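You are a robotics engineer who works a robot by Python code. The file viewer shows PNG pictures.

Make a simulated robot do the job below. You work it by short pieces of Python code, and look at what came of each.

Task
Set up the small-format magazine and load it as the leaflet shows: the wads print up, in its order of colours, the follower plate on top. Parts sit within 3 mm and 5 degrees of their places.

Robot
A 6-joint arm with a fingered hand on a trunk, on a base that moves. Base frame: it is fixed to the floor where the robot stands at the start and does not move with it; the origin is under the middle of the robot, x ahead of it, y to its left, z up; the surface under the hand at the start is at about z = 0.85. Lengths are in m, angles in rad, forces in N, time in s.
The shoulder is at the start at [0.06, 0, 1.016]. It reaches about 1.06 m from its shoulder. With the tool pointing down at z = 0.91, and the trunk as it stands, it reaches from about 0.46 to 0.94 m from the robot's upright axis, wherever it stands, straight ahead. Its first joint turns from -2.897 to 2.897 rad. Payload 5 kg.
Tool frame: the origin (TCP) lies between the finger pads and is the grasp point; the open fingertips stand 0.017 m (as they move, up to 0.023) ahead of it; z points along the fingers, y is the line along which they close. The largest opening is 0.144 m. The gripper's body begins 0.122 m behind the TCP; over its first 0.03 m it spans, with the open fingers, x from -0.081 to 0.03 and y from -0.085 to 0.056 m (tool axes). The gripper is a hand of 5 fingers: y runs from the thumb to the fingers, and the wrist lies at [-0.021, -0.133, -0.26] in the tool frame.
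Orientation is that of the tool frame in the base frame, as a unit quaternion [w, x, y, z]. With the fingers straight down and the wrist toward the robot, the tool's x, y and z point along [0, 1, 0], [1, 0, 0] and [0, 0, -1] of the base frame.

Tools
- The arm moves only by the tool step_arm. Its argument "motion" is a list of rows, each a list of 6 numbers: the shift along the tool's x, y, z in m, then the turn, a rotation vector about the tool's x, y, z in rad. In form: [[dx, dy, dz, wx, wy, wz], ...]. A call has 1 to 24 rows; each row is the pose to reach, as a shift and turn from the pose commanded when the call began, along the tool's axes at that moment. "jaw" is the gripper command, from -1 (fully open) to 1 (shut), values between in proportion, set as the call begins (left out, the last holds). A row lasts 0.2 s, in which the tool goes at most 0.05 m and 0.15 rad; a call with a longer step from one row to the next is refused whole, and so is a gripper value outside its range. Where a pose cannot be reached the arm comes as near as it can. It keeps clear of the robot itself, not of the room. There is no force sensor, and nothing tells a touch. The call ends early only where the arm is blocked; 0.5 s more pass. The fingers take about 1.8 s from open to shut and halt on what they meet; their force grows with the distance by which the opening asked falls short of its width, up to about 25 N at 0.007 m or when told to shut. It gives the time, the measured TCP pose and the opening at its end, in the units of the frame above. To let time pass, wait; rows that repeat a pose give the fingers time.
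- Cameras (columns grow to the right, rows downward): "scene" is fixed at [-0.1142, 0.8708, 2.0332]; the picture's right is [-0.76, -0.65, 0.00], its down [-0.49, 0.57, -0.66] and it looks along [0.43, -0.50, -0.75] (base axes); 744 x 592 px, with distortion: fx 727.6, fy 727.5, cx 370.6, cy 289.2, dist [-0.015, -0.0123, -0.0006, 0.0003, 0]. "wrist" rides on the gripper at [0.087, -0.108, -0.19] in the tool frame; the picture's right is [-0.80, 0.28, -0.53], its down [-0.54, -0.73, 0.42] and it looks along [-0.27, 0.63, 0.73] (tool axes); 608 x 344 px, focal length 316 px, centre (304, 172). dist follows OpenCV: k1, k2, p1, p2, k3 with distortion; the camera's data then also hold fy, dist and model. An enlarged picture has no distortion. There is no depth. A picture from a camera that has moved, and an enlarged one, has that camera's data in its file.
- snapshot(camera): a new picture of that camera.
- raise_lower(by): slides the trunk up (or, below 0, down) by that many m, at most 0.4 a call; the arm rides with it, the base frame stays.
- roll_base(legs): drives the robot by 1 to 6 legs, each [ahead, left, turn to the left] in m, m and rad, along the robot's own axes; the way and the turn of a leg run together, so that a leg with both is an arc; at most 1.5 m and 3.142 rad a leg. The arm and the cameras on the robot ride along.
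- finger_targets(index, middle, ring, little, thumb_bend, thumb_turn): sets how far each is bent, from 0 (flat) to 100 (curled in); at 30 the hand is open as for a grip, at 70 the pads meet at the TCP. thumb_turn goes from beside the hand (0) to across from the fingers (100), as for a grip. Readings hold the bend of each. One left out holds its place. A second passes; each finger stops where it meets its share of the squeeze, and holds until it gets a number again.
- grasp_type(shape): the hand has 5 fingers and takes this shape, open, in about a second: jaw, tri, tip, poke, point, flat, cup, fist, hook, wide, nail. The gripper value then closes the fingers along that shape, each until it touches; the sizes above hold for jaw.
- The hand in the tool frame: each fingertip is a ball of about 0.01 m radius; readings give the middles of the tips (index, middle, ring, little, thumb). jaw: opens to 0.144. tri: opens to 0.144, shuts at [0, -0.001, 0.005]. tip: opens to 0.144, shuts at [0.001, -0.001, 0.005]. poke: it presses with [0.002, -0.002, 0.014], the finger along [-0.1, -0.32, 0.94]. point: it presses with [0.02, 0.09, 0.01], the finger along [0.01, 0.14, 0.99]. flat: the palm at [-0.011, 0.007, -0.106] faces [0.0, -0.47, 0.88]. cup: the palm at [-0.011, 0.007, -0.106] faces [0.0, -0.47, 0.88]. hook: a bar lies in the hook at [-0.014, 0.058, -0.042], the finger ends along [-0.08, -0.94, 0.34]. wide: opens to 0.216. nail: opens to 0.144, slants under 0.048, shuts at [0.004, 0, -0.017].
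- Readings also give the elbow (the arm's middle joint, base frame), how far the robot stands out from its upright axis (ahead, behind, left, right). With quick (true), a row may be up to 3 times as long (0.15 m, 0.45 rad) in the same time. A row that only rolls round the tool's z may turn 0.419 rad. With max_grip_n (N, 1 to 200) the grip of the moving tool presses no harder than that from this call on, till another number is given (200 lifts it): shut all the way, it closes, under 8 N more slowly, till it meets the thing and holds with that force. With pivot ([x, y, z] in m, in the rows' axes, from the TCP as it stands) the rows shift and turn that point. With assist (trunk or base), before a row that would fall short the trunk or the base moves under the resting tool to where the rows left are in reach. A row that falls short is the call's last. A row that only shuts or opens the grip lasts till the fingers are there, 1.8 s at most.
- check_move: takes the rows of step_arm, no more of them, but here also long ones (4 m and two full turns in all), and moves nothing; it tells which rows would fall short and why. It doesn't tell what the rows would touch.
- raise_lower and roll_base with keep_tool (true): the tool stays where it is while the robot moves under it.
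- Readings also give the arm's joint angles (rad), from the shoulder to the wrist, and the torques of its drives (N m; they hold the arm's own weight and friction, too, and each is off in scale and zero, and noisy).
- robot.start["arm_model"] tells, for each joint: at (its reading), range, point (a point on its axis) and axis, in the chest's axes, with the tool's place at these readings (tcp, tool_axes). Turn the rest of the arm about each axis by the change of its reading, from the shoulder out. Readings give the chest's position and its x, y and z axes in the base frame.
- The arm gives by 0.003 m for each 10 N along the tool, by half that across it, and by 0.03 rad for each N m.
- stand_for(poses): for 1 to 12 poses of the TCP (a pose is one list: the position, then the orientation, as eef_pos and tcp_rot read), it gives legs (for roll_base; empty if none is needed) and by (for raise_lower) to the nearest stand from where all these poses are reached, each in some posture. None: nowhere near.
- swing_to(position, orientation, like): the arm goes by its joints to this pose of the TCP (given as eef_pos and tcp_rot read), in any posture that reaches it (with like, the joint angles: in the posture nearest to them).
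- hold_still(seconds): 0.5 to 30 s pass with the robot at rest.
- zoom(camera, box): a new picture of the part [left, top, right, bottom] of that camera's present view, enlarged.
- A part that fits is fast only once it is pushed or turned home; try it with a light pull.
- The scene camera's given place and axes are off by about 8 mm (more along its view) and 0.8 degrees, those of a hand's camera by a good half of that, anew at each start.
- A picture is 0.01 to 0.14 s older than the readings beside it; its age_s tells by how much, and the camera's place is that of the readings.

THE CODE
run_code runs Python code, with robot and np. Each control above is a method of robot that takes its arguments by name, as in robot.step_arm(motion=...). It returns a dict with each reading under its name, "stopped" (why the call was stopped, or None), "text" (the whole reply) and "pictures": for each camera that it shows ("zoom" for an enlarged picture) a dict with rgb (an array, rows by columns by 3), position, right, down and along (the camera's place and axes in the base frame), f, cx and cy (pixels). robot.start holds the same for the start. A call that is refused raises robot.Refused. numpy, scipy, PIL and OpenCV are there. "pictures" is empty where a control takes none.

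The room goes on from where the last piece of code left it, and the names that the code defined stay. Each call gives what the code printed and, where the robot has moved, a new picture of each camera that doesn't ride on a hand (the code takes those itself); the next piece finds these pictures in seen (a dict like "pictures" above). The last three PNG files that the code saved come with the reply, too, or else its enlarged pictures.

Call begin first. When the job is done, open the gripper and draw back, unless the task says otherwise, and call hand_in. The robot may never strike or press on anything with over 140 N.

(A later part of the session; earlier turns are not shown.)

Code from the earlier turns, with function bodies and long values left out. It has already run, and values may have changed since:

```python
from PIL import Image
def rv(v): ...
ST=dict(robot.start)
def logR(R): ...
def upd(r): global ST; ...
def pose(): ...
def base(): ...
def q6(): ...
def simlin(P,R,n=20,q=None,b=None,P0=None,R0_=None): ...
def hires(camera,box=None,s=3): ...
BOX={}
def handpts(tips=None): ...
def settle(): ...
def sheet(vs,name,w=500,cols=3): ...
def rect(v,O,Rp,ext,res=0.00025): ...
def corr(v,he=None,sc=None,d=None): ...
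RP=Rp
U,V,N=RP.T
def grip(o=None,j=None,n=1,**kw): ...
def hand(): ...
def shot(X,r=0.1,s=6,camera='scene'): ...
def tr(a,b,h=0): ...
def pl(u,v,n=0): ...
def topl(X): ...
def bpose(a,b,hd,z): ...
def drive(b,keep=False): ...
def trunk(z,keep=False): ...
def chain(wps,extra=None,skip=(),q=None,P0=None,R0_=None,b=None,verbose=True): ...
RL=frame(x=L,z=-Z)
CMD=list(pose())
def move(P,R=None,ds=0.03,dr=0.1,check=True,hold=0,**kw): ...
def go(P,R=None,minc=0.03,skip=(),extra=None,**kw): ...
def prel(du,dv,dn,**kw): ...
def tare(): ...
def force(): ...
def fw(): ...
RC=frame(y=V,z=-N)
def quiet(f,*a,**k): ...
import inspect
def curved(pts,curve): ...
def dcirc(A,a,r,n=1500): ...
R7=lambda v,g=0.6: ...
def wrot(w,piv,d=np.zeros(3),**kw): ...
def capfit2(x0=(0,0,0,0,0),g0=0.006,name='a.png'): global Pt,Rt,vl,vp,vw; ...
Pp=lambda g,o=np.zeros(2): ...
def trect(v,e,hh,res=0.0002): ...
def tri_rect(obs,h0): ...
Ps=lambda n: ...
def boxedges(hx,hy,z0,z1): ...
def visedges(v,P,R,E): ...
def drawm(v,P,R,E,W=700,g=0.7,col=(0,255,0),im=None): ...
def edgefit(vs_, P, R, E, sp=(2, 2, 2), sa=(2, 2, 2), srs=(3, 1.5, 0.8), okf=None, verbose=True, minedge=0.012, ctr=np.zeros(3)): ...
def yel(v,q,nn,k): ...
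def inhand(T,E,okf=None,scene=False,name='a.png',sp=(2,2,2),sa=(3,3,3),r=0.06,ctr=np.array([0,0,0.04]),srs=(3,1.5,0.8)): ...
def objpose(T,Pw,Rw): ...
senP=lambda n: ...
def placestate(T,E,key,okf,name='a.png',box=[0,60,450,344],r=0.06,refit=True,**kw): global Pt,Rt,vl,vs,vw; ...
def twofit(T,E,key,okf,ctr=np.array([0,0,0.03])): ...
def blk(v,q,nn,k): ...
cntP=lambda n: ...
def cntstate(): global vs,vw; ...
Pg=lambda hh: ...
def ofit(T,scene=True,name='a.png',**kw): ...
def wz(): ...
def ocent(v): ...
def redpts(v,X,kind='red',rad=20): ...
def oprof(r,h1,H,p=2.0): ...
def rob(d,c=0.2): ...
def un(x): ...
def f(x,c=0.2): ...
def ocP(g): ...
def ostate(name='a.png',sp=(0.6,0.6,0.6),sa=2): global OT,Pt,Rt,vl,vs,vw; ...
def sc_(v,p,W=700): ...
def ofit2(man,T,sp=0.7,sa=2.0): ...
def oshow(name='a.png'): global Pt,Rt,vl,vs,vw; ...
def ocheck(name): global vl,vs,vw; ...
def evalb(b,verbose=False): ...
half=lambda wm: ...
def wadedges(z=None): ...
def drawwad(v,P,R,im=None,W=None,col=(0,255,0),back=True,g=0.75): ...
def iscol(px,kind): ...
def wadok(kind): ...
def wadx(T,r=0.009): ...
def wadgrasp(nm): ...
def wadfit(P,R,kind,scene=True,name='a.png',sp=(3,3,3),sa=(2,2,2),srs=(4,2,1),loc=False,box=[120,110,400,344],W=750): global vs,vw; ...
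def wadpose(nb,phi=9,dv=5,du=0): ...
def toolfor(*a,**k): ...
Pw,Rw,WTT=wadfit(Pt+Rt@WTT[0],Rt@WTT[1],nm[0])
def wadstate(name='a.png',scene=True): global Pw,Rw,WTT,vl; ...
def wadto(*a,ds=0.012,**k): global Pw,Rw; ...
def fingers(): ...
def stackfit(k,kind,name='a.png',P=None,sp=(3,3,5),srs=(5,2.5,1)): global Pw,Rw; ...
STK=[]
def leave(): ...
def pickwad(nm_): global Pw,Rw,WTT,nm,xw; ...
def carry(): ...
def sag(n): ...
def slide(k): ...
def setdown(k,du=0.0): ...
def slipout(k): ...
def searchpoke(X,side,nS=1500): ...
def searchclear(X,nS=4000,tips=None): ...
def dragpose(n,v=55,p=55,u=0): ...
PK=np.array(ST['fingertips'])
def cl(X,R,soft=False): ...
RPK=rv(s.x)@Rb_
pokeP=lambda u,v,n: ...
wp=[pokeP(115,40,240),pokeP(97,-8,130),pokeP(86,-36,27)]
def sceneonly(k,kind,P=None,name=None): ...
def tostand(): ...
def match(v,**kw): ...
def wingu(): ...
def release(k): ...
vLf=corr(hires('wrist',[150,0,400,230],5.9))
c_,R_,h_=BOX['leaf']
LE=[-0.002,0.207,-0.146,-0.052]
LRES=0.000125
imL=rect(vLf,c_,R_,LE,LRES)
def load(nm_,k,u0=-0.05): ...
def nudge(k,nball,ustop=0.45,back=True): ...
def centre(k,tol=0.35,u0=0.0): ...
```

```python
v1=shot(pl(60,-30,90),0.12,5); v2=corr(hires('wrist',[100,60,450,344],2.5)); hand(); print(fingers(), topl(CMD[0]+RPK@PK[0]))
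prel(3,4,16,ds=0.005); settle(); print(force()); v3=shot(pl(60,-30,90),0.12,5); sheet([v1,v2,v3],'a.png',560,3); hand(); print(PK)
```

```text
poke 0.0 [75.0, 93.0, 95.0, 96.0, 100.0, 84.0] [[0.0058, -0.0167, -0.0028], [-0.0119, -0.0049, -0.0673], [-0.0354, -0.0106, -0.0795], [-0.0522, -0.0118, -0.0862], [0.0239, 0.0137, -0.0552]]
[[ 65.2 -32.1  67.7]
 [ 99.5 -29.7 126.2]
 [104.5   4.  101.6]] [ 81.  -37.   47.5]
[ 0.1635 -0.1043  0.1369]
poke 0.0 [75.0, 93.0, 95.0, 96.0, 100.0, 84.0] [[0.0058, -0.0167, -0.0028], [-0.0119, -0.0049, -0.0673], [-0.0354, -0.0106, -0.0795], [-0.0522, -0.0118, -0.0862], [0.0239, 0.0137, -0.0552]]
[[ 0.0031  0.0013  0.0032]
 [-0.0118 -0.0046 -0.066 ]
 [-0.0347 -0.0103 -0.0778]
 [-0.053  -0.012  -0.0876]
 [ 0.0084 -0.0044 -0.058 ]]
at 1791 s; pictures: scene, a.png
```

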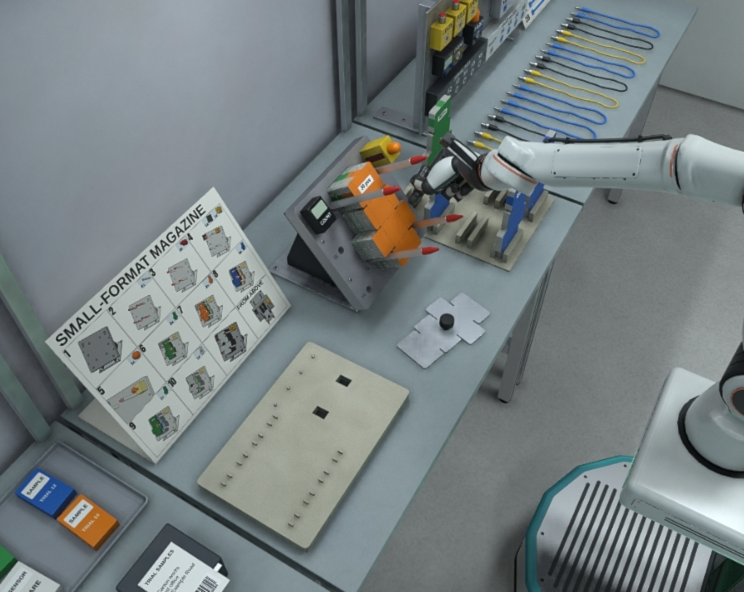

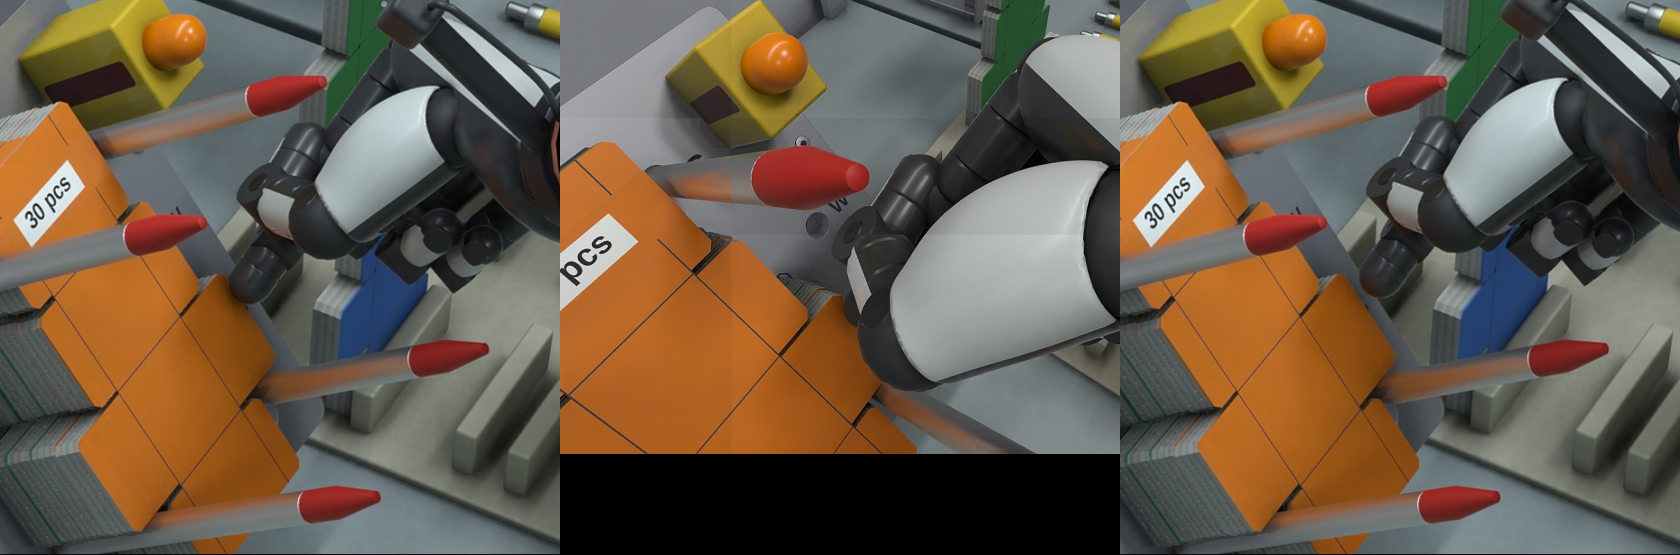

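```python
print(sceneonly(3,'o'))
move(*pokeP(97,-8,130),ds=0.012); go(*wp[0],minc=0.02)
def pokeshape():
    for t_ in range(3):
        upd(robot.grasp_type(shape='tri')); grip(0.07); upd(robot.grasp_type(shape='poke')); grip(j=1); settle()
        if np.abs(np.array(ST['fingertips'])-PK).max()<0.004: return
        hand()
    raise Exception('poke shape')
def nudge_in(k,nball,ustop=0.45):
    kind=STK[k][0][0]
    go(*wp[0],minc=0.03); A=np.array([97,-8,max(130,nball+50)]); B=np.array([81,-37,nball]); go(*pokeP(*A),minc=0.02,ds=0.02); settle()
    for t_ in (0.25,0.45,0.6,0.7,0.8,0.9,1.0):
        tare(); move(*pokeP(*((1-t_)*A+t_*B)),ds=0.008); settle(); f_=force()
        if np.abs(f_[:2]).max()>3 or f_[2]<-2: prel(2,2,10); raise Exception('touch %s'%f_)
    p0,_=sceneonly(k,kind); off=OFF[0]; prel(-4,0,0,ds=0.003); settle()
    for i in range(20):
        prel(-0.5,0,0); settle(); p_,r_=sceneonly(k,kind); u_=p_[0]+off
        if abs(p_[0]-p0[0])>0.1: print(round(u_,2),r_)
        if u_<ustop: break
    prel(7,0,0,ds=0.003); move(*pokeP(*A),ds=0.012); go(*wp[0],minc=0.02); settle(); p_,r_=sceneonly(k,kind,name='a.png'); print('now',p_+[off,0,0],r_)
    STK[k]=(STK[k][0],pl(*(p_+[off,0,0])),RP)
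OFF=[0.0]
def nudge(k,nball,ustop=0.45,back=True):
    go(pl(0,135,max(topl(CMD[0])[2]+20,200)),CMD[1],minc=0.01); go(tr(500,20,430),RL); pokeshape()
    drive(bpose(346,-725,0,1.175)); trunk(1.05); settle(); CMD[:]=pose(); nudge_in(k,nball,ustop)
    if back: tostand()
go(*pokeP(125,90,290)); pokeshape(); hand(); nudge_in(3,47.5)
```

```text
(array([ -0.56, -12.26,  44.7 ]), -0.02)
poke 0.0 [71.0, 93.0, 95.0, 96.0, 100.0, 100.0] [[0.0035, 0.0015, 0.0059], [-0.0133, -0.0051, -0.0668], [-0.0361, -0.0098, -0.0779], [-0.0527, -0.0122, -0.0886], [0.0082, -0.0038, -0.058]]
now [ -0.56 -12.23  44.7 ] -0.08
at 1821 s; pictures: scene, a.png
```

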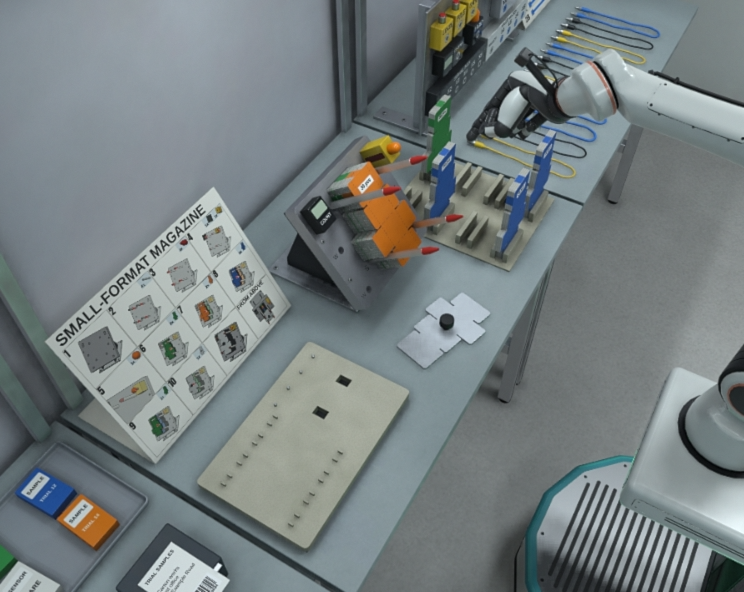

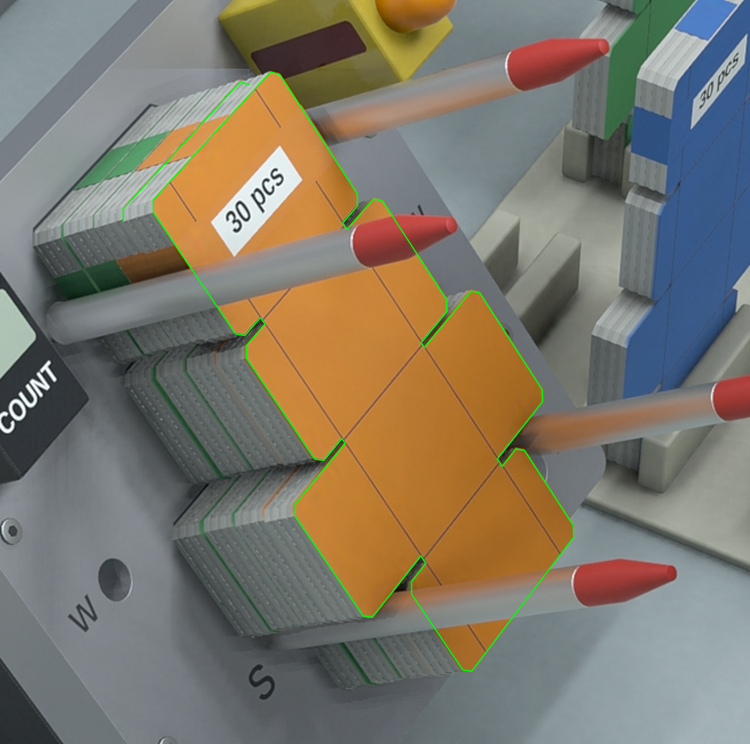

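```python
tostand(); load('b1',4,u0=0.0)
```

```text
base [-0.0554, -0.0109, 0.186] [ 346.8408 -547.8133 -870.    ]
edgefit [ 0.44 -1.4  -1.12 -0.18 -0.13  0.21] n 141 inl 117 med 0.02
offset [ 0.7  0.4 -0.9]
cmd [591.8  41.  177.4] d [0.  0.8 0.7] F [ 0.1 -1.3 -0. ] op 0.0414
[ 0.2 -0.7  1.9] 0.0082
edgefit [-0.65  0.64  0.5  -0.96  0.23  0.2 ] n 200 inl 178 med 0.06
in hand: top [-1.1 -1.5  3.5] turn [ 0.96 -0.1  -0.06]
edgefit [-0.25 -0.82  1.04  1.84 -1.   -0.03] n 427 inl 335 med 0.08
top [  0.3  66.8 233.2] wingL [-48.9 -60.8 226.7] wingR [ 49.1 -61.  228.2] bottom [   0.3 -100.9  205.7] turn [ 9.29 -0.85 -0.05]
in hand: top [-1.3 -1.3  4.1] turn [-0.94 -0.2   0.95]
edgefit [-0.92  0.1   0.31  0.21  0.4   0.  ] n 425 inl 353 med 0.05
top [ -1.5  63.3 162.9] wingL [-49.9 -64.6 156.1] wingR [ 48.1 -64.1 156. ] bottom [  -0.8 -104.2  133.9] turn [9.79 0.09 0.23]
in hand: top [-1.3 -1.4  3.9] turn [-1.15 -0.26  0.6 ]
edgefit [-0.18 -0.81  1.6   0.11  0.2  -0.18] n 368 inl 322 med 0.04
top [  0.6  61.8 113.1] wingL [-48.5 -65.9 106.9] wingR [ 49.5 -66.  106.1] bottom [   0.2 -105.8   84.5] turn [ 9.7   0.48 -0.09]
in hand: top [-1.2 -1.5  3.7] turn [-1.25 -0.31  0.47]
edgefit [-0.37  0.16  0.05  0.05 -0.   -0.16] n 374 inl 312 med 0.05
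top [-0.1 61.6 95.7] wingL [-49.4 -66.   89.5] wingR [ 48.6 -66.3  89.7] bottom [  -0.4 -106.1   67.7] turn [ 9.46 -0.14 -0.14]
in hand: top [-1.2 -1.5  3.9] turn [-1.33 -0.29  0.52]
[ -0.28 -67.45  87.98] -0.13 6.1
after jaw [ -2.77 -62.26  85.92]
[-13.5  81.4  80.4]
edgefit [-9.17  3.02  2.83 -0.39 -0.84  2.1 ] n 207 inl 156 med 0.09
top [-7.9 69.4 95. ] wingL [-55.3 -58.9  87.3] wingR [ 42.7 -57.6  87.9] bottom [ -5.7 -98.   65.3] turn [10.07 -0.31  0.74]
in hand: top [ 6.8 -2.3 -1.3] turn [-0.93 -0.82  0.57]
[-13.2 108.8  62.2]
edgefit [-1.32 -0.69 -0.08  0.05  0.   -0.03] n 382 inl 323 med 0.08
centre [ -1.3 -12.6  59.9] top [-1.2 87.4 59.9] foot [  -1.3 -112.6   59.8] turn [ 0.05  0.   -0.03]
at 1883 s; pictures: scene, c.png, b.png, a.png
```

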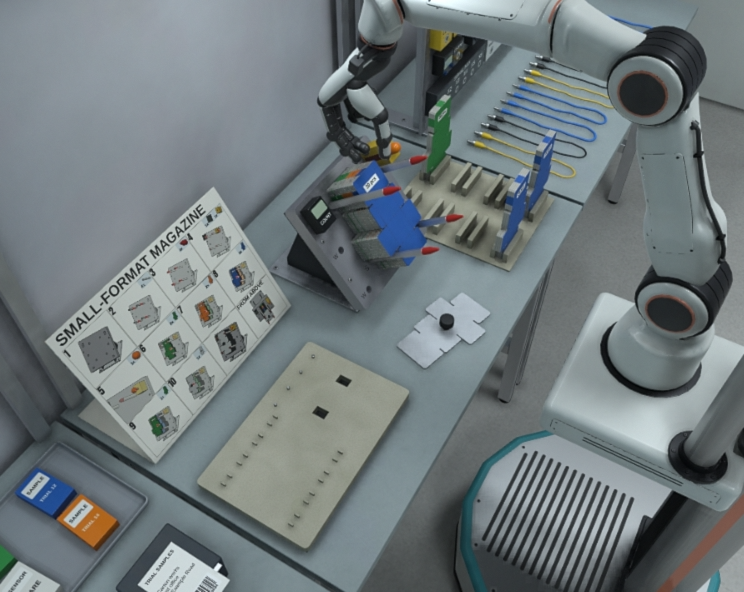

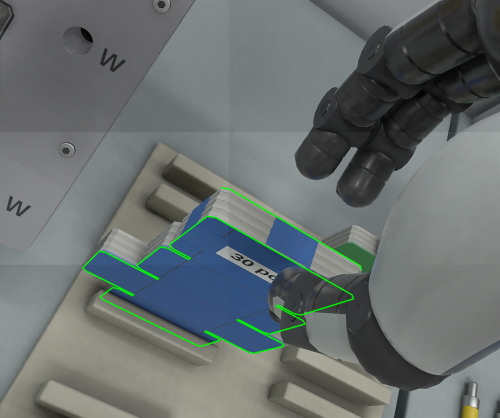

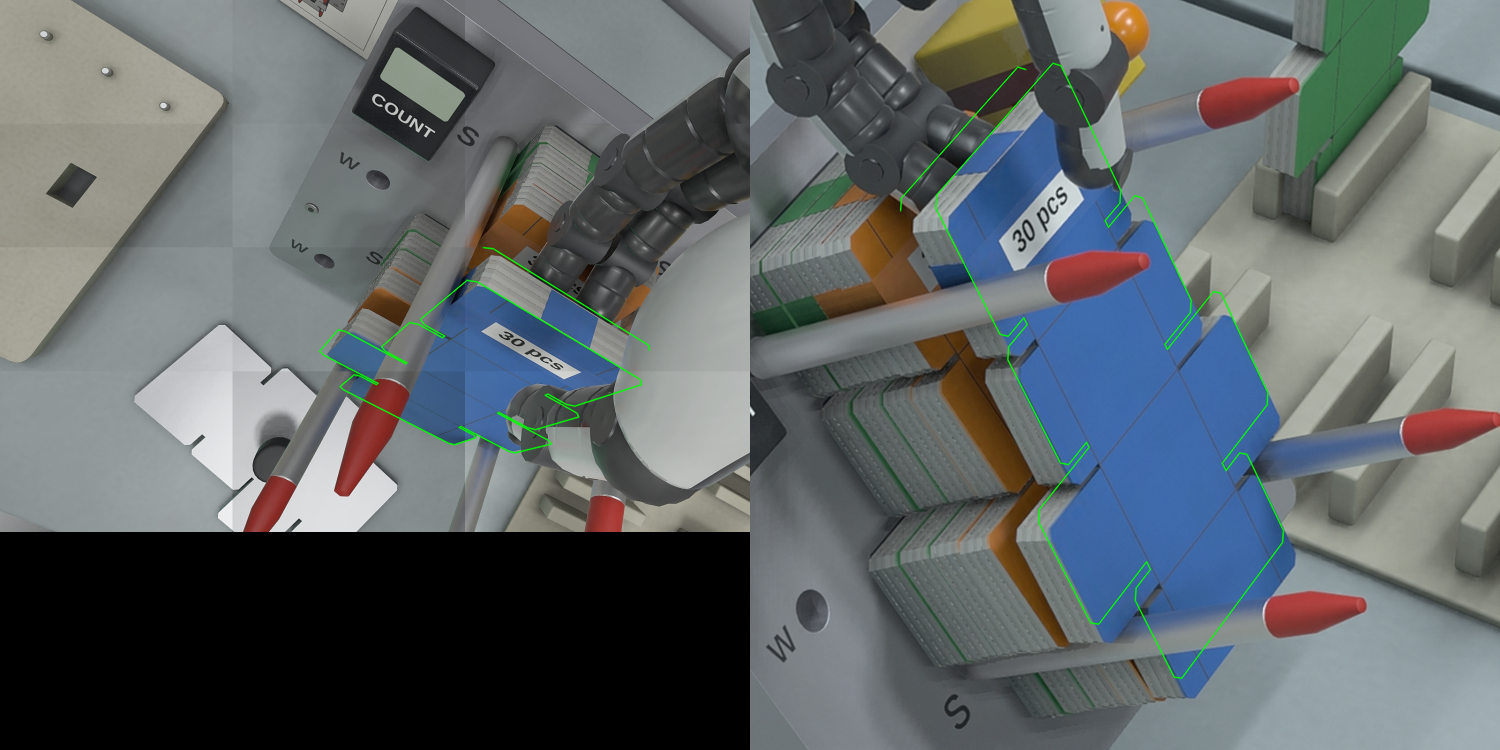

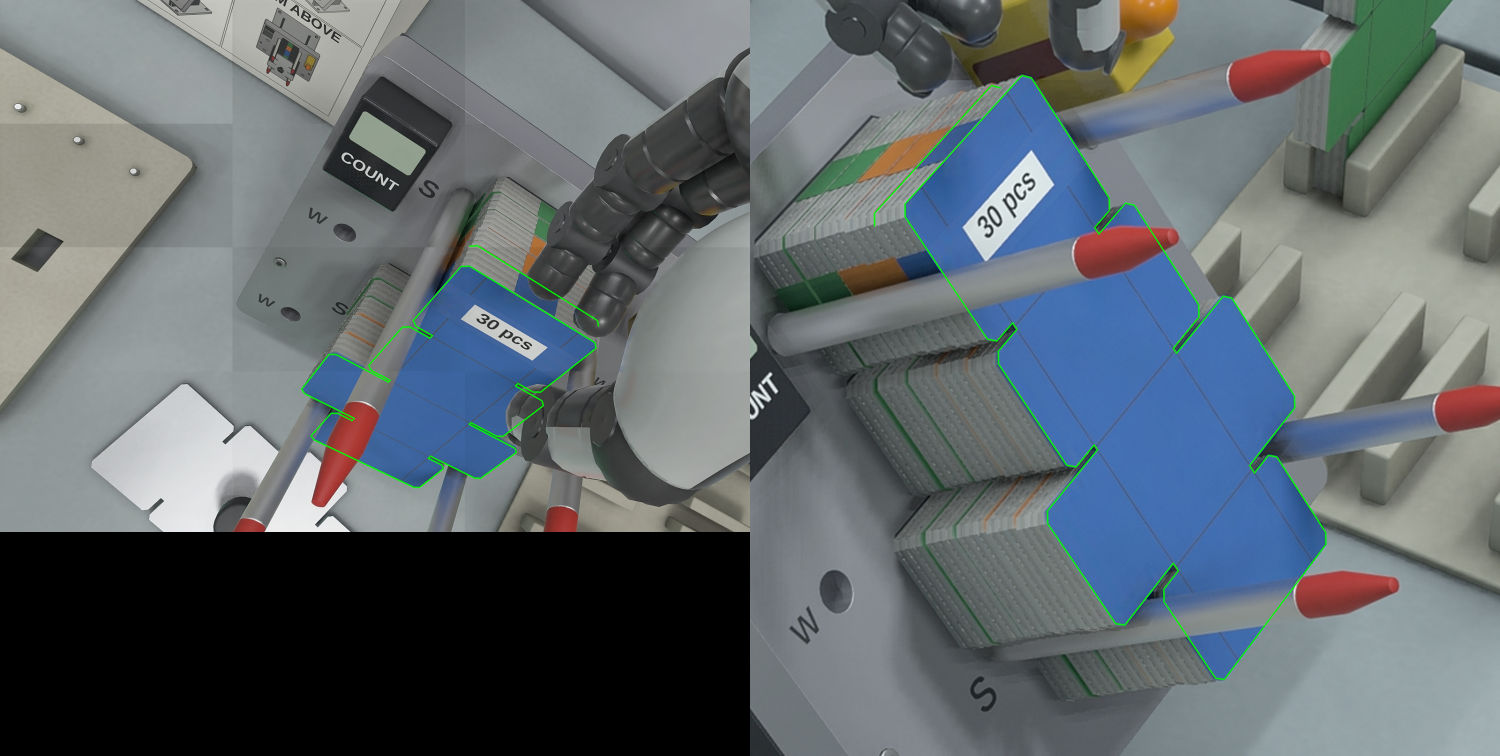

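```python
go(pl(0,135,200),CMD[1],minc=0.01); go(tr(330,-40,420),RL); pokeshape()
qn=q6(); bn=base(); P0_,R0_=pose(); XL=pl(-76,-38,67); rg=np.random.default_rng(3); cand=[]
hp=handpts(PK)
for i in range(1200):
    R=rv(V*rg.uniform(-1.1,-0.2))@rv(U*rg.uniform(-1.0,0.2))@rv(N*rg.uniform(-1.2,1.2))@RC
    c1=cl(XL,R)
    if c1>0.024: cand.append((c1,R))
print(len(cand)); out=[]
for c1,R in cand[:150]:
    A=pl(-190,0,230)-R@PK[0]; q,inf=simlin(A,R,n=8,q=qn,b=bn,P0=P0_,R0_=R0_)
    if q is None or inf[1]<-0.33: continue
    q2,inf2=simlin(XL-R@PK[0],R,n=4,q=q,b=bn,P0=A,R0_=R)
    if q2 is None or inf2[1]<-0.33: continue
    out.append((min(inf[0],inf2[0]),round(c1,3),np.round(q2,2),np.round(RP.T@R[:,2],2),np.round(RP.T@R[:,1],2),R))
out.sort(key=lambda t:-min(t[0],0.14)-3*min(t[1],0.04))
for o in out[:6]: print(o[:5])
```

```text
351
at 1891 s; pictures: scene
```

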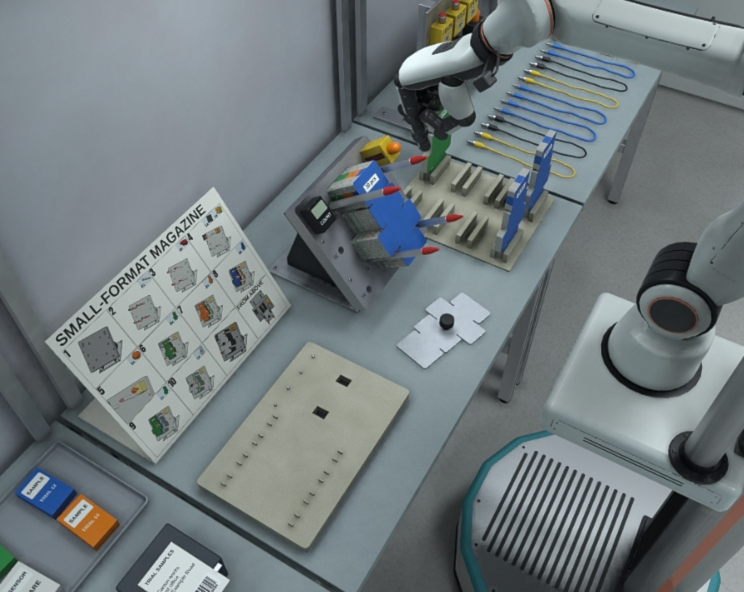

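```python
print(qn); Wp=(tr(130,30,330),RL); q0_=chain([Wp]); out=[]; fails=[0,0]
for c1,R in cand[:250]:
    A=pl(-190,10,170)-R@PK[0]; q,inf=simlin(A,R,n=10,q=q0_,b=bn,P0=Wp[0],R0_=Wp[1])
    if q is None or inf[1]<-0.33: fails[0]+=1; continue
    q2,inf2=simlin(XL-R@PK[0],R,n=4,q=q,b=bn,P0=A,R0_=R)
    if q2 is None or inf2[1]<-0.33: fails[1]+=1; continue
    out.append((min(inf[0],inf2[0]),round(c1,3),np.round(q2,2),np.round(RP.T@R[:,2],2),np.round(RP.T@R[:,1],2),R))
out.sort(key=lambda t:-min(t[0],0.14)-3*min(t[1],0.04)); print(fails)
for o in out[:6]: print(o[:5])
Image.fromarray(np.zeros((8,8,3),np.uint8)).save('a.png')
```

```text
[ 0.021 -0.382  1.965 -0.271  1.066 -0.316]
   [-0.47 -0.04  1.87 -0.64  0.88  0.46] {'s': 0.159, 'j2': -0.37, 'c': (0.072, 'rod_ul')}
[35, 14]
(np.float64(0.183), 0.048, array([-0.62,  0.31,  2.43, -2.41,  1.47,  1.46]), array([ 0.73, -0.11, -0.67]), array([-0.27,  0.86, -0.44]))
(np.float64(0.184), 0.055, array([-0.67,  0.49,  2.38, -2.51,  1.8 ,  1.49]), array([ 0.79, -0.  , -0.62]), array([-0.23,  0.93, -0.29]))
(np.float64(0.142), 0.04, array([-0.7 ,  0.76,  1.94, -2.25,  2.27,  1.78]), array([ 0.81, -0.16, -0.56]), array([0.39, 0.87, 0.31]))
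(np.float64(0.185), 0.056, array([-0.64,  0.36,  2.37, -2.33,  1.5 ,  1.3 ]), array([ 0.8 , -0.1 , -0.59]), array([-0.27,  0.82, -0.51]))
(np.float64(0.178), 0.057, array([-0.58,  0.21,  2.39, -2.19,  1.11,  0.94]), array([ 0.81, -0.08, -0.59]), array([-0.48,  0.5 , -0.73]))
(np.float64(0.187), 0.054, array([-0.65,  0.37,  2.38, -2.36,  1.45,  1.02]), array([ 0.86,  0.04, -0.51]), array([-0.43,  0.62, -0.66]))
at 1891 s; pictures: a.png
```

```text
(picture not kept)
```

```python
RPL=out[1][5]; pokeL=lambda u,v,n:(pl(u,v,n)-RPL@PK[0],RPL)
def nudgeL(k,nball=None,ustop=-0.1):
    kind=STK[k][0][0]; nball=15*k+9 if nball is None else nball
    if np.abs(np.array(ST['fingertips'])-PK).max()>0.004: raise Exception('shape')
    go(*Wp); go(*pokeL(-190,10,170),minc=0.03); go(*pokeL(-100,-38,nball+5),minc=0.015,ds=0.02); settle(); tare()
    move(*pokeL(-84,-38,nball),ds=0.005); settle(); p0,_=sceneonly(k,kind,name='b.png'); print('start',p0,np.round(force(),1))
    prel(5,0,0,ds=0.003); settle()
    for i in range(22):
        prel(0.5,0,0); settle(); p_,r_=sceneonly(k,kind)
        if abs(p_[0]-p0[0])>0.1: print(np.round(p_,2),r_,np.round(topl(CMD[0]+RPL@PK[0])[0],1))
        if p_[0]>ustop or force()[0]>6: break
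    prel(-12,0,0,ds=0.004); go(*pokeL(-190,10,170),minc=0.005,skip=('stack',)); go(*Wp); settle(); p_,r_=sceneonly(k,kind,name='a.png'); print('now',p_,r_); STK[k]=(STK[k][0],pl(*p_),RP)
chain([Wp,pokeL(-190,10,170),pokeL(-100,-38,74),pokeL(-84,-38,69)])
nudgeL(4)
```

```text
[-0.47 -0.04  1.87 -0.64  0.88  0.46] {'s': 0.159, 'j2': -0.37, 'c': (0.072, 'rod_ul')}
   [-0.98  0.28  2.26 -2.25  1.88  1.11] {'s': 0.183, 'j2': -0.07, 'c': (0.128, 'rod_ul')}
   [-0.73  0.49  2.35 -2.45  1.81  1.45] {'s': 0.234, 'j2': 0.29, 'c': (0.026, 'stack')}
   [-0.69  0.49  2.37 -2.49  1.8   1.47] {'s': 0.23, 'j2': 0.49, 'c': (0.01, 'stack')}
start [ -1.31 -12.58  59.85] [ 1.5  0.7 -1.5]
[ -1.07 -12.58  59.85] -0.05 -76.5
[ -1.07 -12.58  59.85] -0.06 -76.0
[ -1.07 -12.58  59.85] -0.05 -75.5
[ -1.06 -12.57  59.85] -0.05 -75.0
[  1.2  -12.56  59.85] -0.11 -74.5
now [  1.23 -12.51  59.85] -0.05
at 1917 s; pictures: scene, b.png, a.png
```

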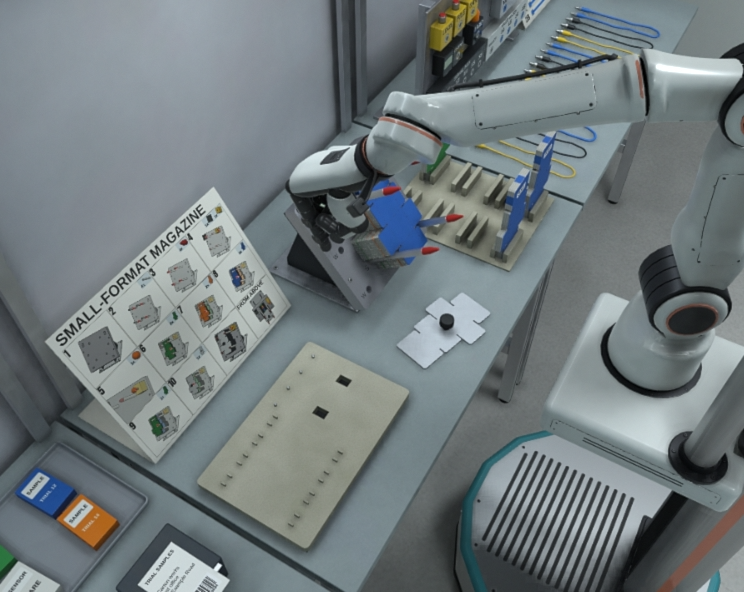

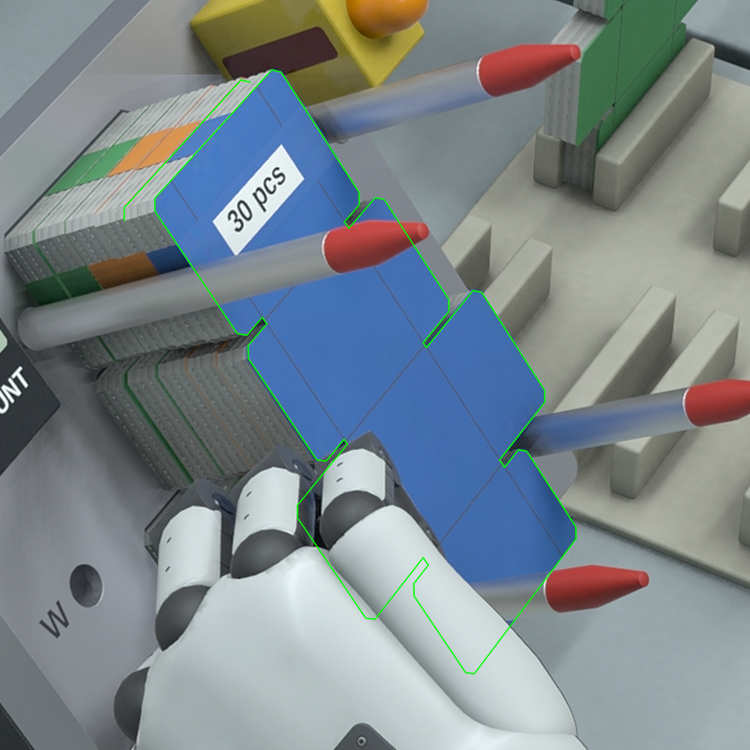

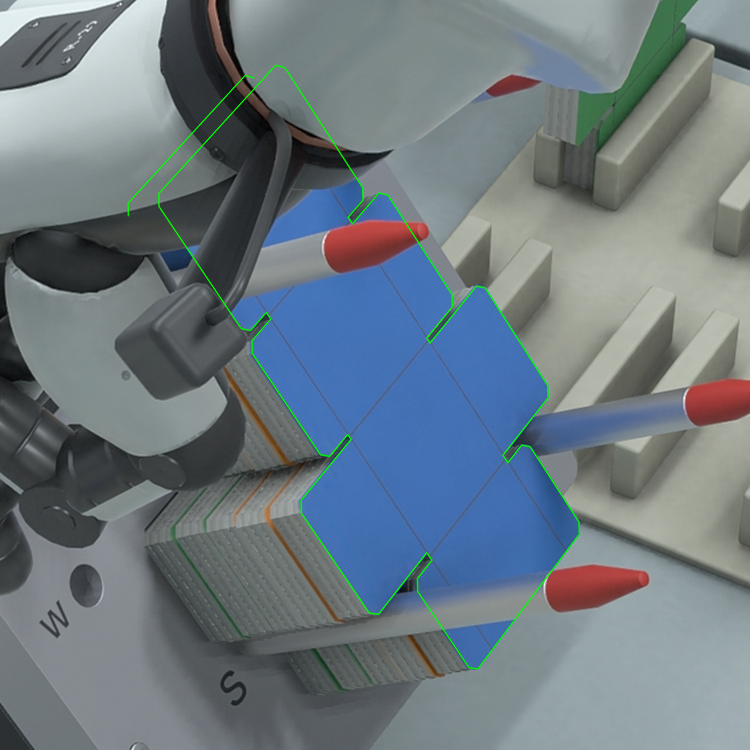

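```python
def toback(): 
    go(tr(500,20,430),RL); drive(bpose(346,-725,0,1.175)); trunk(1.05); settle(); CMD[:]=pose()
def finenudge(k,nball=None,ustop=0.4,u_in=77.5):
    kind=STK[k][0][0]; nball=15*k+9 if nball is None else nball
    if np.abs(np.array(ST['fingertips'])-PK).max()>0.004: raise Exception('shape')
    go(*wp[0],minc=0.03); A=np.array([97,-8,max(130,nball+55)]); B=np.array([82,-37,nball]); go(*pokeP(*A),minc=0.02,ds=0.02); settle()
    for t_ in (0.3,0.55,0.7,0.85,1.0):
        tare(); move(*pokeP(*((1-t_)*A+t_*B)),ds=0.008); settle(); f_=force()
        if np.abs(f_[:2]).max()>3 or f_[2]<-2: prel(2,2,10); raise Exception('touch %s'%f_)
    p0,_=sceneonly(k,kind); move(*pokeP(u_in,-37,nball),ds=0.003); settle(); print(p0,ST['bend'])
    for i in range(30):
        bnd=71.0+0.15*i; upd(robot.finger_targets(index=bnd)); p_,r_=sceneonly(k,kind); print(round(bnd,2),ST['fingertips'][0],p_[0],end=' | ')
        if p_[0]<ustop: break
    upd(robot.finger_targets(index=70.0)); prel(7,0,0,ds=0.003); move(*pokeP(*A),ds=0.012); go(*wp[0],minc=0.02); settle(); p_,r_=sceneonly(k,kind,name='a.png'); print('now',p_,r_)
    STK[k]=(STK[k][0],pl(*p_),RP)
go(tr(300,-10,420),RL); toback(); finenudge(4)
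```

```text
base [-0.2352, -0.0434, 0.189] [ 346.0168 -730.5251 -870.    ]
[  1.35 -12.6   59.85] [71.0, 93.0, 95.0, 96.0, 100.0, 100.0]
71.0 [0.0032, 0.0048, 0.0058] 1.35 | 71.15 [0.0041, 0.005, 0.0062] 1.35 | 71.3 [0.0084, 0.0074, 0.0073] 1.34 | 71.45 [0.0087, 0.0119, 0.0073] 1.34 | 71.6 [0.0093, 0.0114, 0.0063] 1.33 | 71.75 [0.0084, 0.0127, 0.0065] 1.33 | 71.9 [0.0094, 0.0118, 0.0067] 1.34 | 72.05 [0.0092, 0.0118, 0.0073] 1.34 | 72.2 [0.009, 0.0112, 0.0081] 1.33 | 72.35 [0.0086, 0.0118, 0.0075] 1.34 | 72.5 [0.0096, 0.0105, 0.0073] 1.33 | 72.65 [0.0096, 0.0105, 0.0073] 1.33 | 72.8 [0.0096, 0.0105, 0.0073] 1.34 | 72.95 [0.0095, 0.0119, 0.0069] 1.33 | 73.1 [0.0087, 0.0113, 0.0066] 1.34 | 73.25 [0.0087, 0.0113, 0.0066] 1.34 | 73.4 [0.0087, 0.0113, 0.0066] 1.34 | 73.55 [0.0087, 0.0113, 0.0066] 1.34 | 73.7 [0.0087, 0.0113, 0.0066] 1.33 | 73.85 [0.0087, 0.0113, 0.0066] 1.35 | 74.0 [0.0087, 0.0113, 0.0066] 1.33 | 74.15 [0.0087, 0.0113, 0.0066] 1.33 | 74.3 [0.0087, 0.0113, 0.0066] 1.34 | 74.45 [0.0093, 0.012, 0.0069] 1.33 | 74.6 [0.0093, 0.012, 0.0069] 1.34 | 74.75 [0.0093, 0.012, 0.0069] 1.34 | 74.9 [0.0093, 0.012, 0.0069] 1.34 | 75.05 [0.0096, 0.0133, 0.0067] 1.34 | 75.2 [0.0087, 0.0121, 0.0066] 1.34 | 75.35 [0.0097, 0.0135, 0.0075] 1.34 | now [  1.33 -12.6   59.85] -0.06
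at 1977 s; pictures: scene, a.png
```

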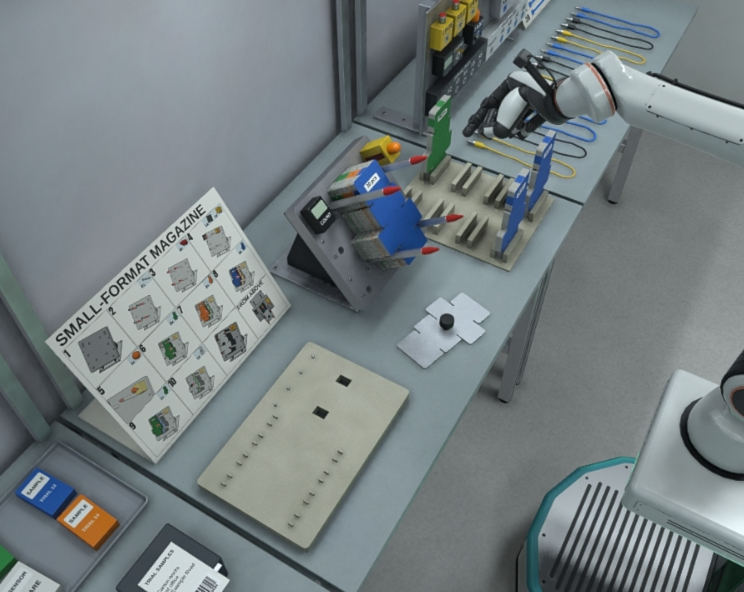

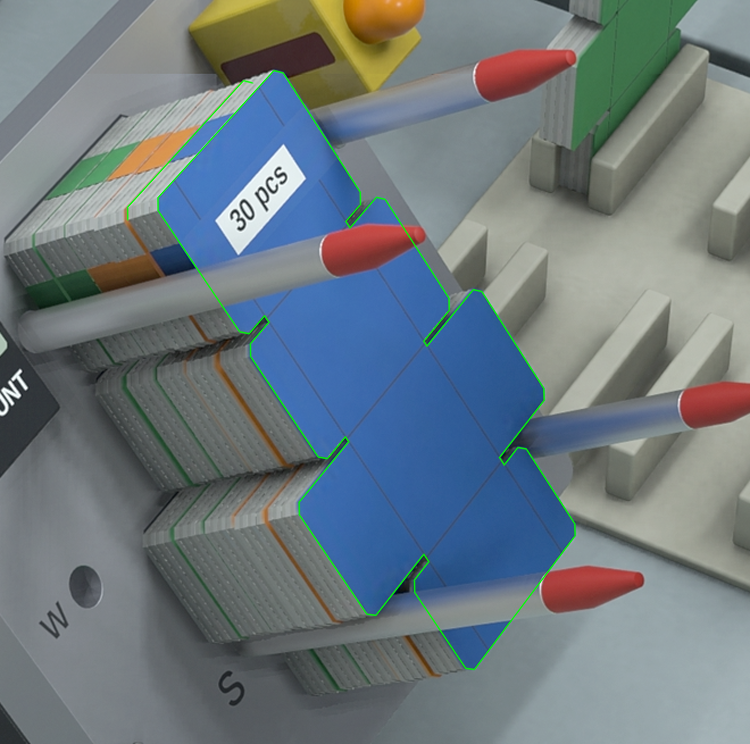

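```python
def nudge_in(k,nball=None,ustop=0.6,st=0.25):
    kind=STK[k][0][0]; nball=15*k+9 if nball is None else nball
    if np.abs(np.array(ST['fingertips'])-PK).max()>0.004: raise Exception('shape')
    go(*wp[0],minc=0.03); A=np.array([97,-8,max(130,nball+55)]); B=np.array([82,-37,nball]); go(*pokeP(*A),minc=0.02,ds=0.02); settle()
    for t_ in (0.3,0.55,0.7,0.85,1.0):
        tare(); move(*pokeP(*((1-t_)*A+t_*B)),ds=0.008); settle(); f_=force()
        if np.abs(f_[:2]).max()>3 or f_[2]<-2: prel(2,2,10); raise Exception('touch %s'%f_)
    p0,_=sceneonly(k,kind); move(*pokeP(75+p0[0],-37,nball),ds=0.003); settle(); last=p0[0]
    for i in range(30):
        p_,r_=sceneonly(k,kind)
        if abs(p_[0]-last)>0.06: print(round(topl(CMD[0]+RPK@PK[0])[0],2),p_[0],r_); last=p_[0]
        if p_[0]<ustop: break
        prel(-st,0,0); settle()
    prel(7,0,0,ds=0.003); move(*pokeP(*A),ds=0.012); go(*wp[0],minc=0.02); settle(); p_,r_=sceneonly(k,kind,name='a.png'); print('now',p_,r_)
    STK[k]=(STK[k][0],pl(*p_),RP)
go(*pokeP(125,90,290)); pokeshape(); nudge_in(4)
```

```text
73.63 -0.22 -0.04
now [ -0.24 -12.57  59.85] -0.03
at 2010 s; pictures: scene, a.png
```

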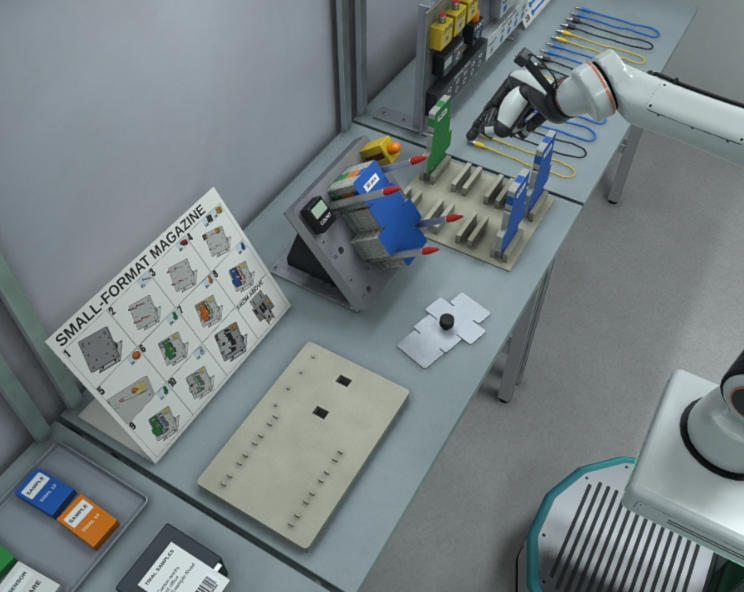

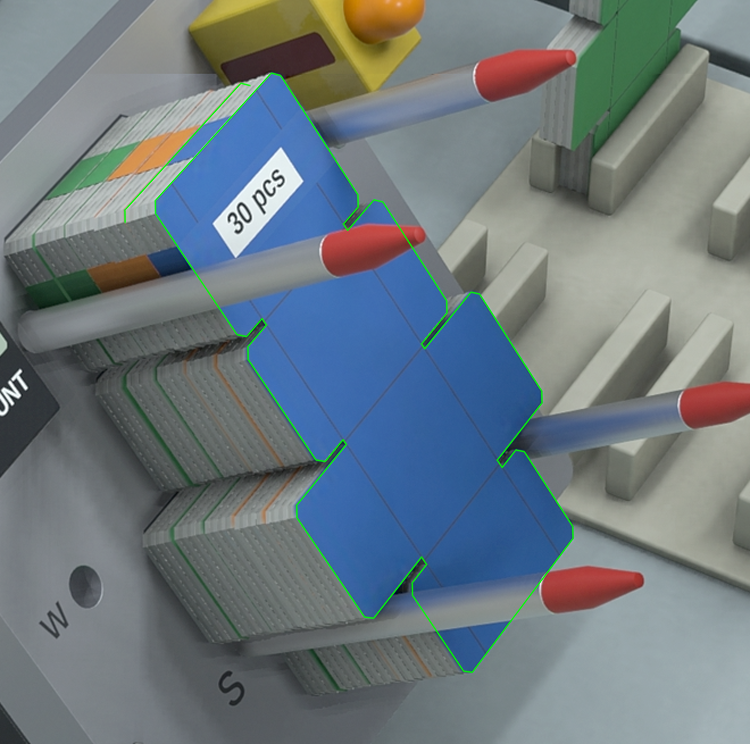

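```python
def release(k):
    upd(robot.finger_targets(index=65.5,middle=65.5,thumb_bend=58)); settle(); print(fingers()[0])
    sheet([shot(pl(0,0,15*k+30),0.13,4)],'b.png',500,1)
tostand(); load('b2',5,u0=0.15)
```

```text
base [-0.0574, -0.0081, 0.182] [ 343.7231 -549.2693 -870.    ]
edgefit [-0.68  0.08 -0.9  -0.26 -0.1   0.17] n 140 inl 115 med 0.02
offset [ 0.8  2.  -0.7]
cmd [ 592.4 -127.1  177.1] d [-0.9  1.8 -2.3] F [-0.6 -0.9  1.3] op 0.0408
[-0.1  0.2  1.4] 0.0098
edgefit [-0.98  1.19  2.25 -0.84 -1.15 -0.77] n 204 inl 185 med 0.07
in hand: top [-0.2 -1.4  2.7] turn [0.73 0.84 1.31]
edgefit [-0.23 -0.98  1.12  3.17 -0.18  0.8 ] n 420 inl 335 med 0.07
top [ -1.6  65.6 233.6] wingL [-48.8 -62.6 224. ] wingR [ 49.2 -61.2 224.2] bottom [   0.8 -101.3  201.2] turn [10.96 -0.02  0.79]
in hand: top [ 0.5 -1.9  3.8] turn [-2.58 -0.02  1.69]
edgefit [0.18 0.61 0.27 0.31 0.34 0.09] n 422 inl 356 med 0.06
top [  1.3  63.1 163.6] wingL [-47.2 -64.8 157.5] wingR [ 50.8 -64.4 157.5] bottom [   2.  -104.6  135.6] turn [9.46 0.07 0.23]
in hand: top [ 0.3 -2.1  3.3] turn [-2.92 -0.12  1.42]
edgefit [-0.62  0.32  0.55 -0.08 -0.44 -0.04] n 383 inl 327 med 0.05
top [  0.3  63.  128.2] wingL [-48.7 -64.7 120.8] wingR [ 49.3 -64.7 121.9] bottom [   0.5 -104.5   99.2] turn [ 9.82 -0.67  0.03]
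in hand: top [ 0.1 -2.   3.3] turn [-3.01 -0.2   1.97]
edgefit [-0.32 -0.02  1.57  0.19  0.75 -0.06] n 365 inl 318 med 0.05
top [  1.3  60.6 110.5] wingL [-47.7 -67.2 104. ] wingR [ 50.3 -67.1 102.9] bottom [   1.1 -106.9   81.3] turn [ 9.89  0.63 -0.01]
in hand: top [-0.1 -2.3  3.3] turn [-3.28 -0.18  1.28]
[  0.34 -67.69  99.2 ] 0.07 1.2
[ -1.09 -69.64 102.8 ] -0.19 5.2
[ -2.48 -68.96 100.47] -0.72 2.2
[ -0.69 -68.74 102.38] -0.44 4.1
[ -0.8  -68.91 103.6 ] -0.41 5.3
[ -0.07 -69.58 103.89] 0.06 5.8
[-12.   74.1 106.1]
touch [-1.3 -3.7 -4.7] [-11.6  75.6  99.3]
touch [-1.  -4.1 -3.9] [-11.4  76.7  98.1]
[ -9.1 106.4  85.6]
edgefit [-0.54 -0.79 -0.06  0.08  0.02 -0.03] n 395 inl 344 med 0.08
centre [ -0.5 -13.1  74.8] top [-0.4 86.9 75. ] foot [  -0.6 -113.1   74.7] turn [ 0.08  0.02 -0.03]
at 2076 s; pictures: scene, c.png, b.png, a.png
```

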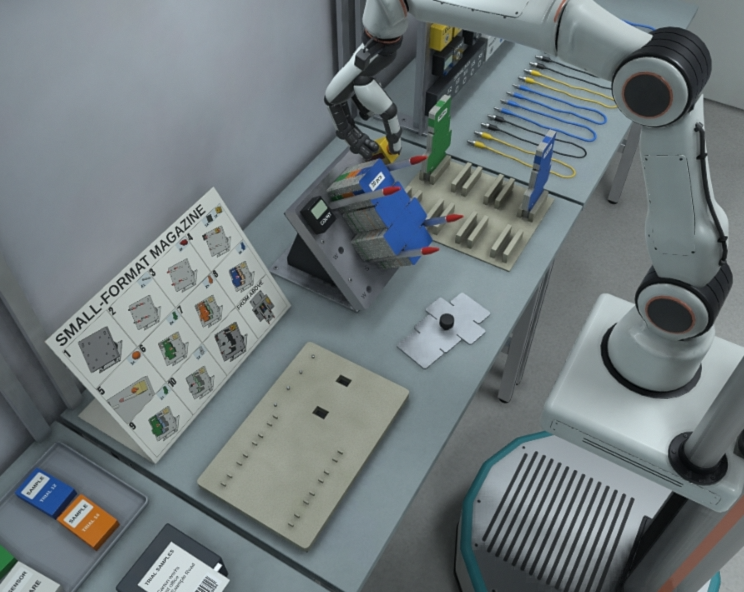

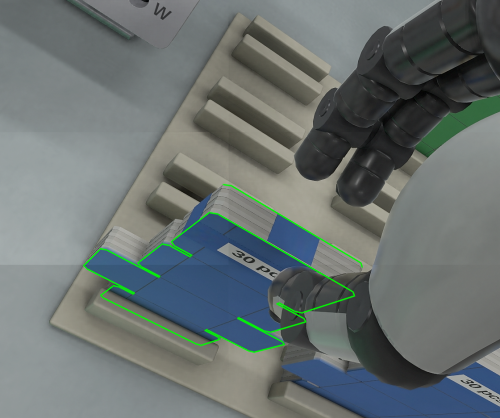

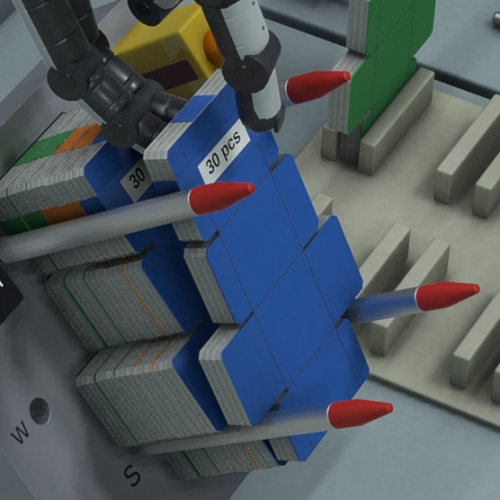

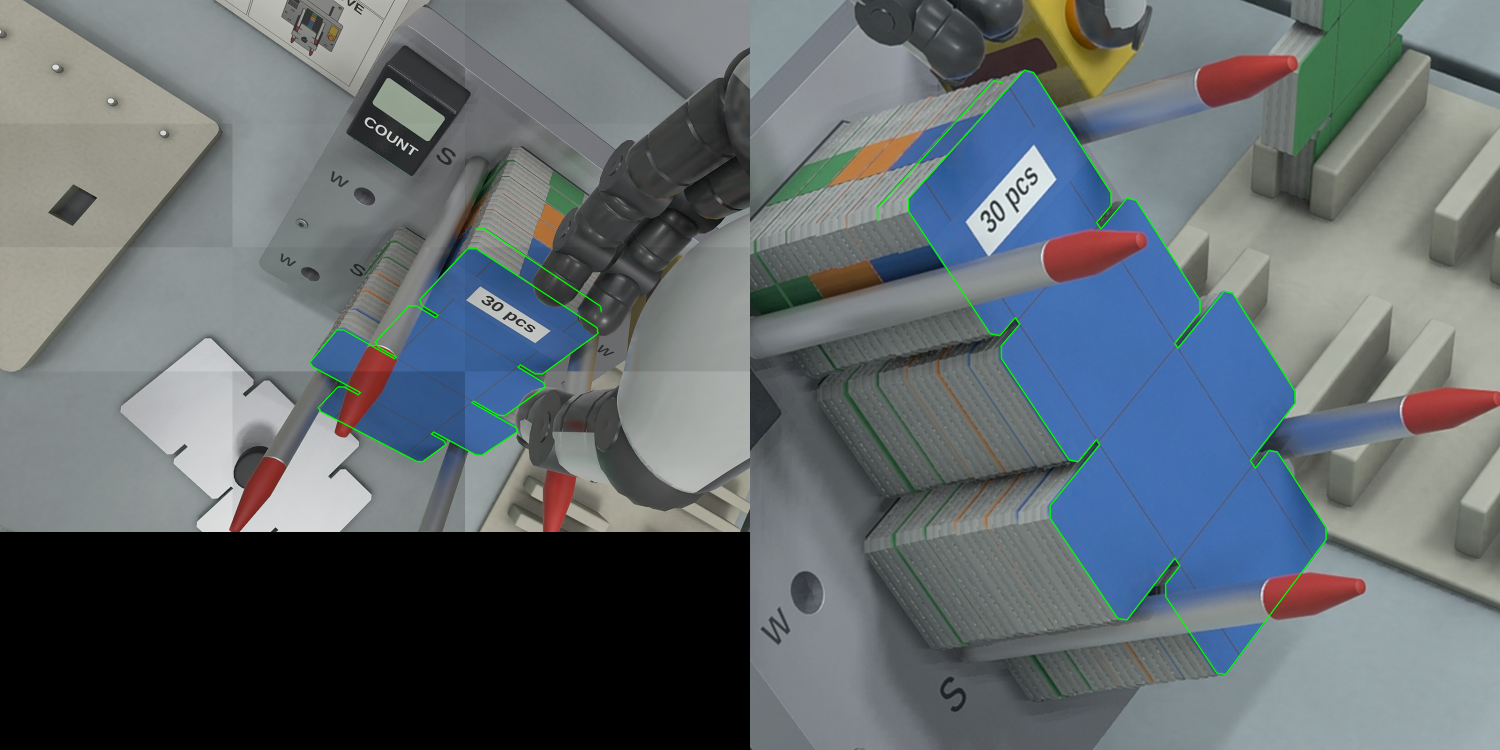

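```python
exec(inspect.getsource(slipout).replace('n0+17','n0+23').replace('[(0,5,-1.0)]*3+[(0,5,-2)]*3','[(0,5,-1.5)]*3+[(0,5,-3)]*3'))
leave(); load('b3',6,u0=0.3)
```

```text
edgefit [-1.36  1.71  0.25 -0.11 -0.07  0.06] n 142 inl 111 med 0.02
offset [-1.8  0.3  2.6]
cmd [ 738.3 -128.4  178.3] d [ 1.6 -0.1 -0.7] F [-0.7 -0.9  0.5] op 0.0375
Traceback (most recent call last):
  File "code252", line 2, in <module>
    leave(); load('b3',6,u0=0.3)
             ~~~~^^^^^^^^^^^^^^^
  File "code241", line 3, in load
    pickwad(nm_); carry(); slide(k); centre(k,u0=u0); release(k); slipout(k)
    ~~~~~~~^^^^^
  File "code227", line 15, in pickwad
    if not 0.007<ST['opening']<0.016: raise Exception('opening %s'%ST['opening'])
                                      ^^^^^^^^^^^^^^^^^^^^^^^^^^^^^^^^^^^^^^^^^^^
Exception: opening 0.006
at 2093 s; pictures: scene, c.png
```

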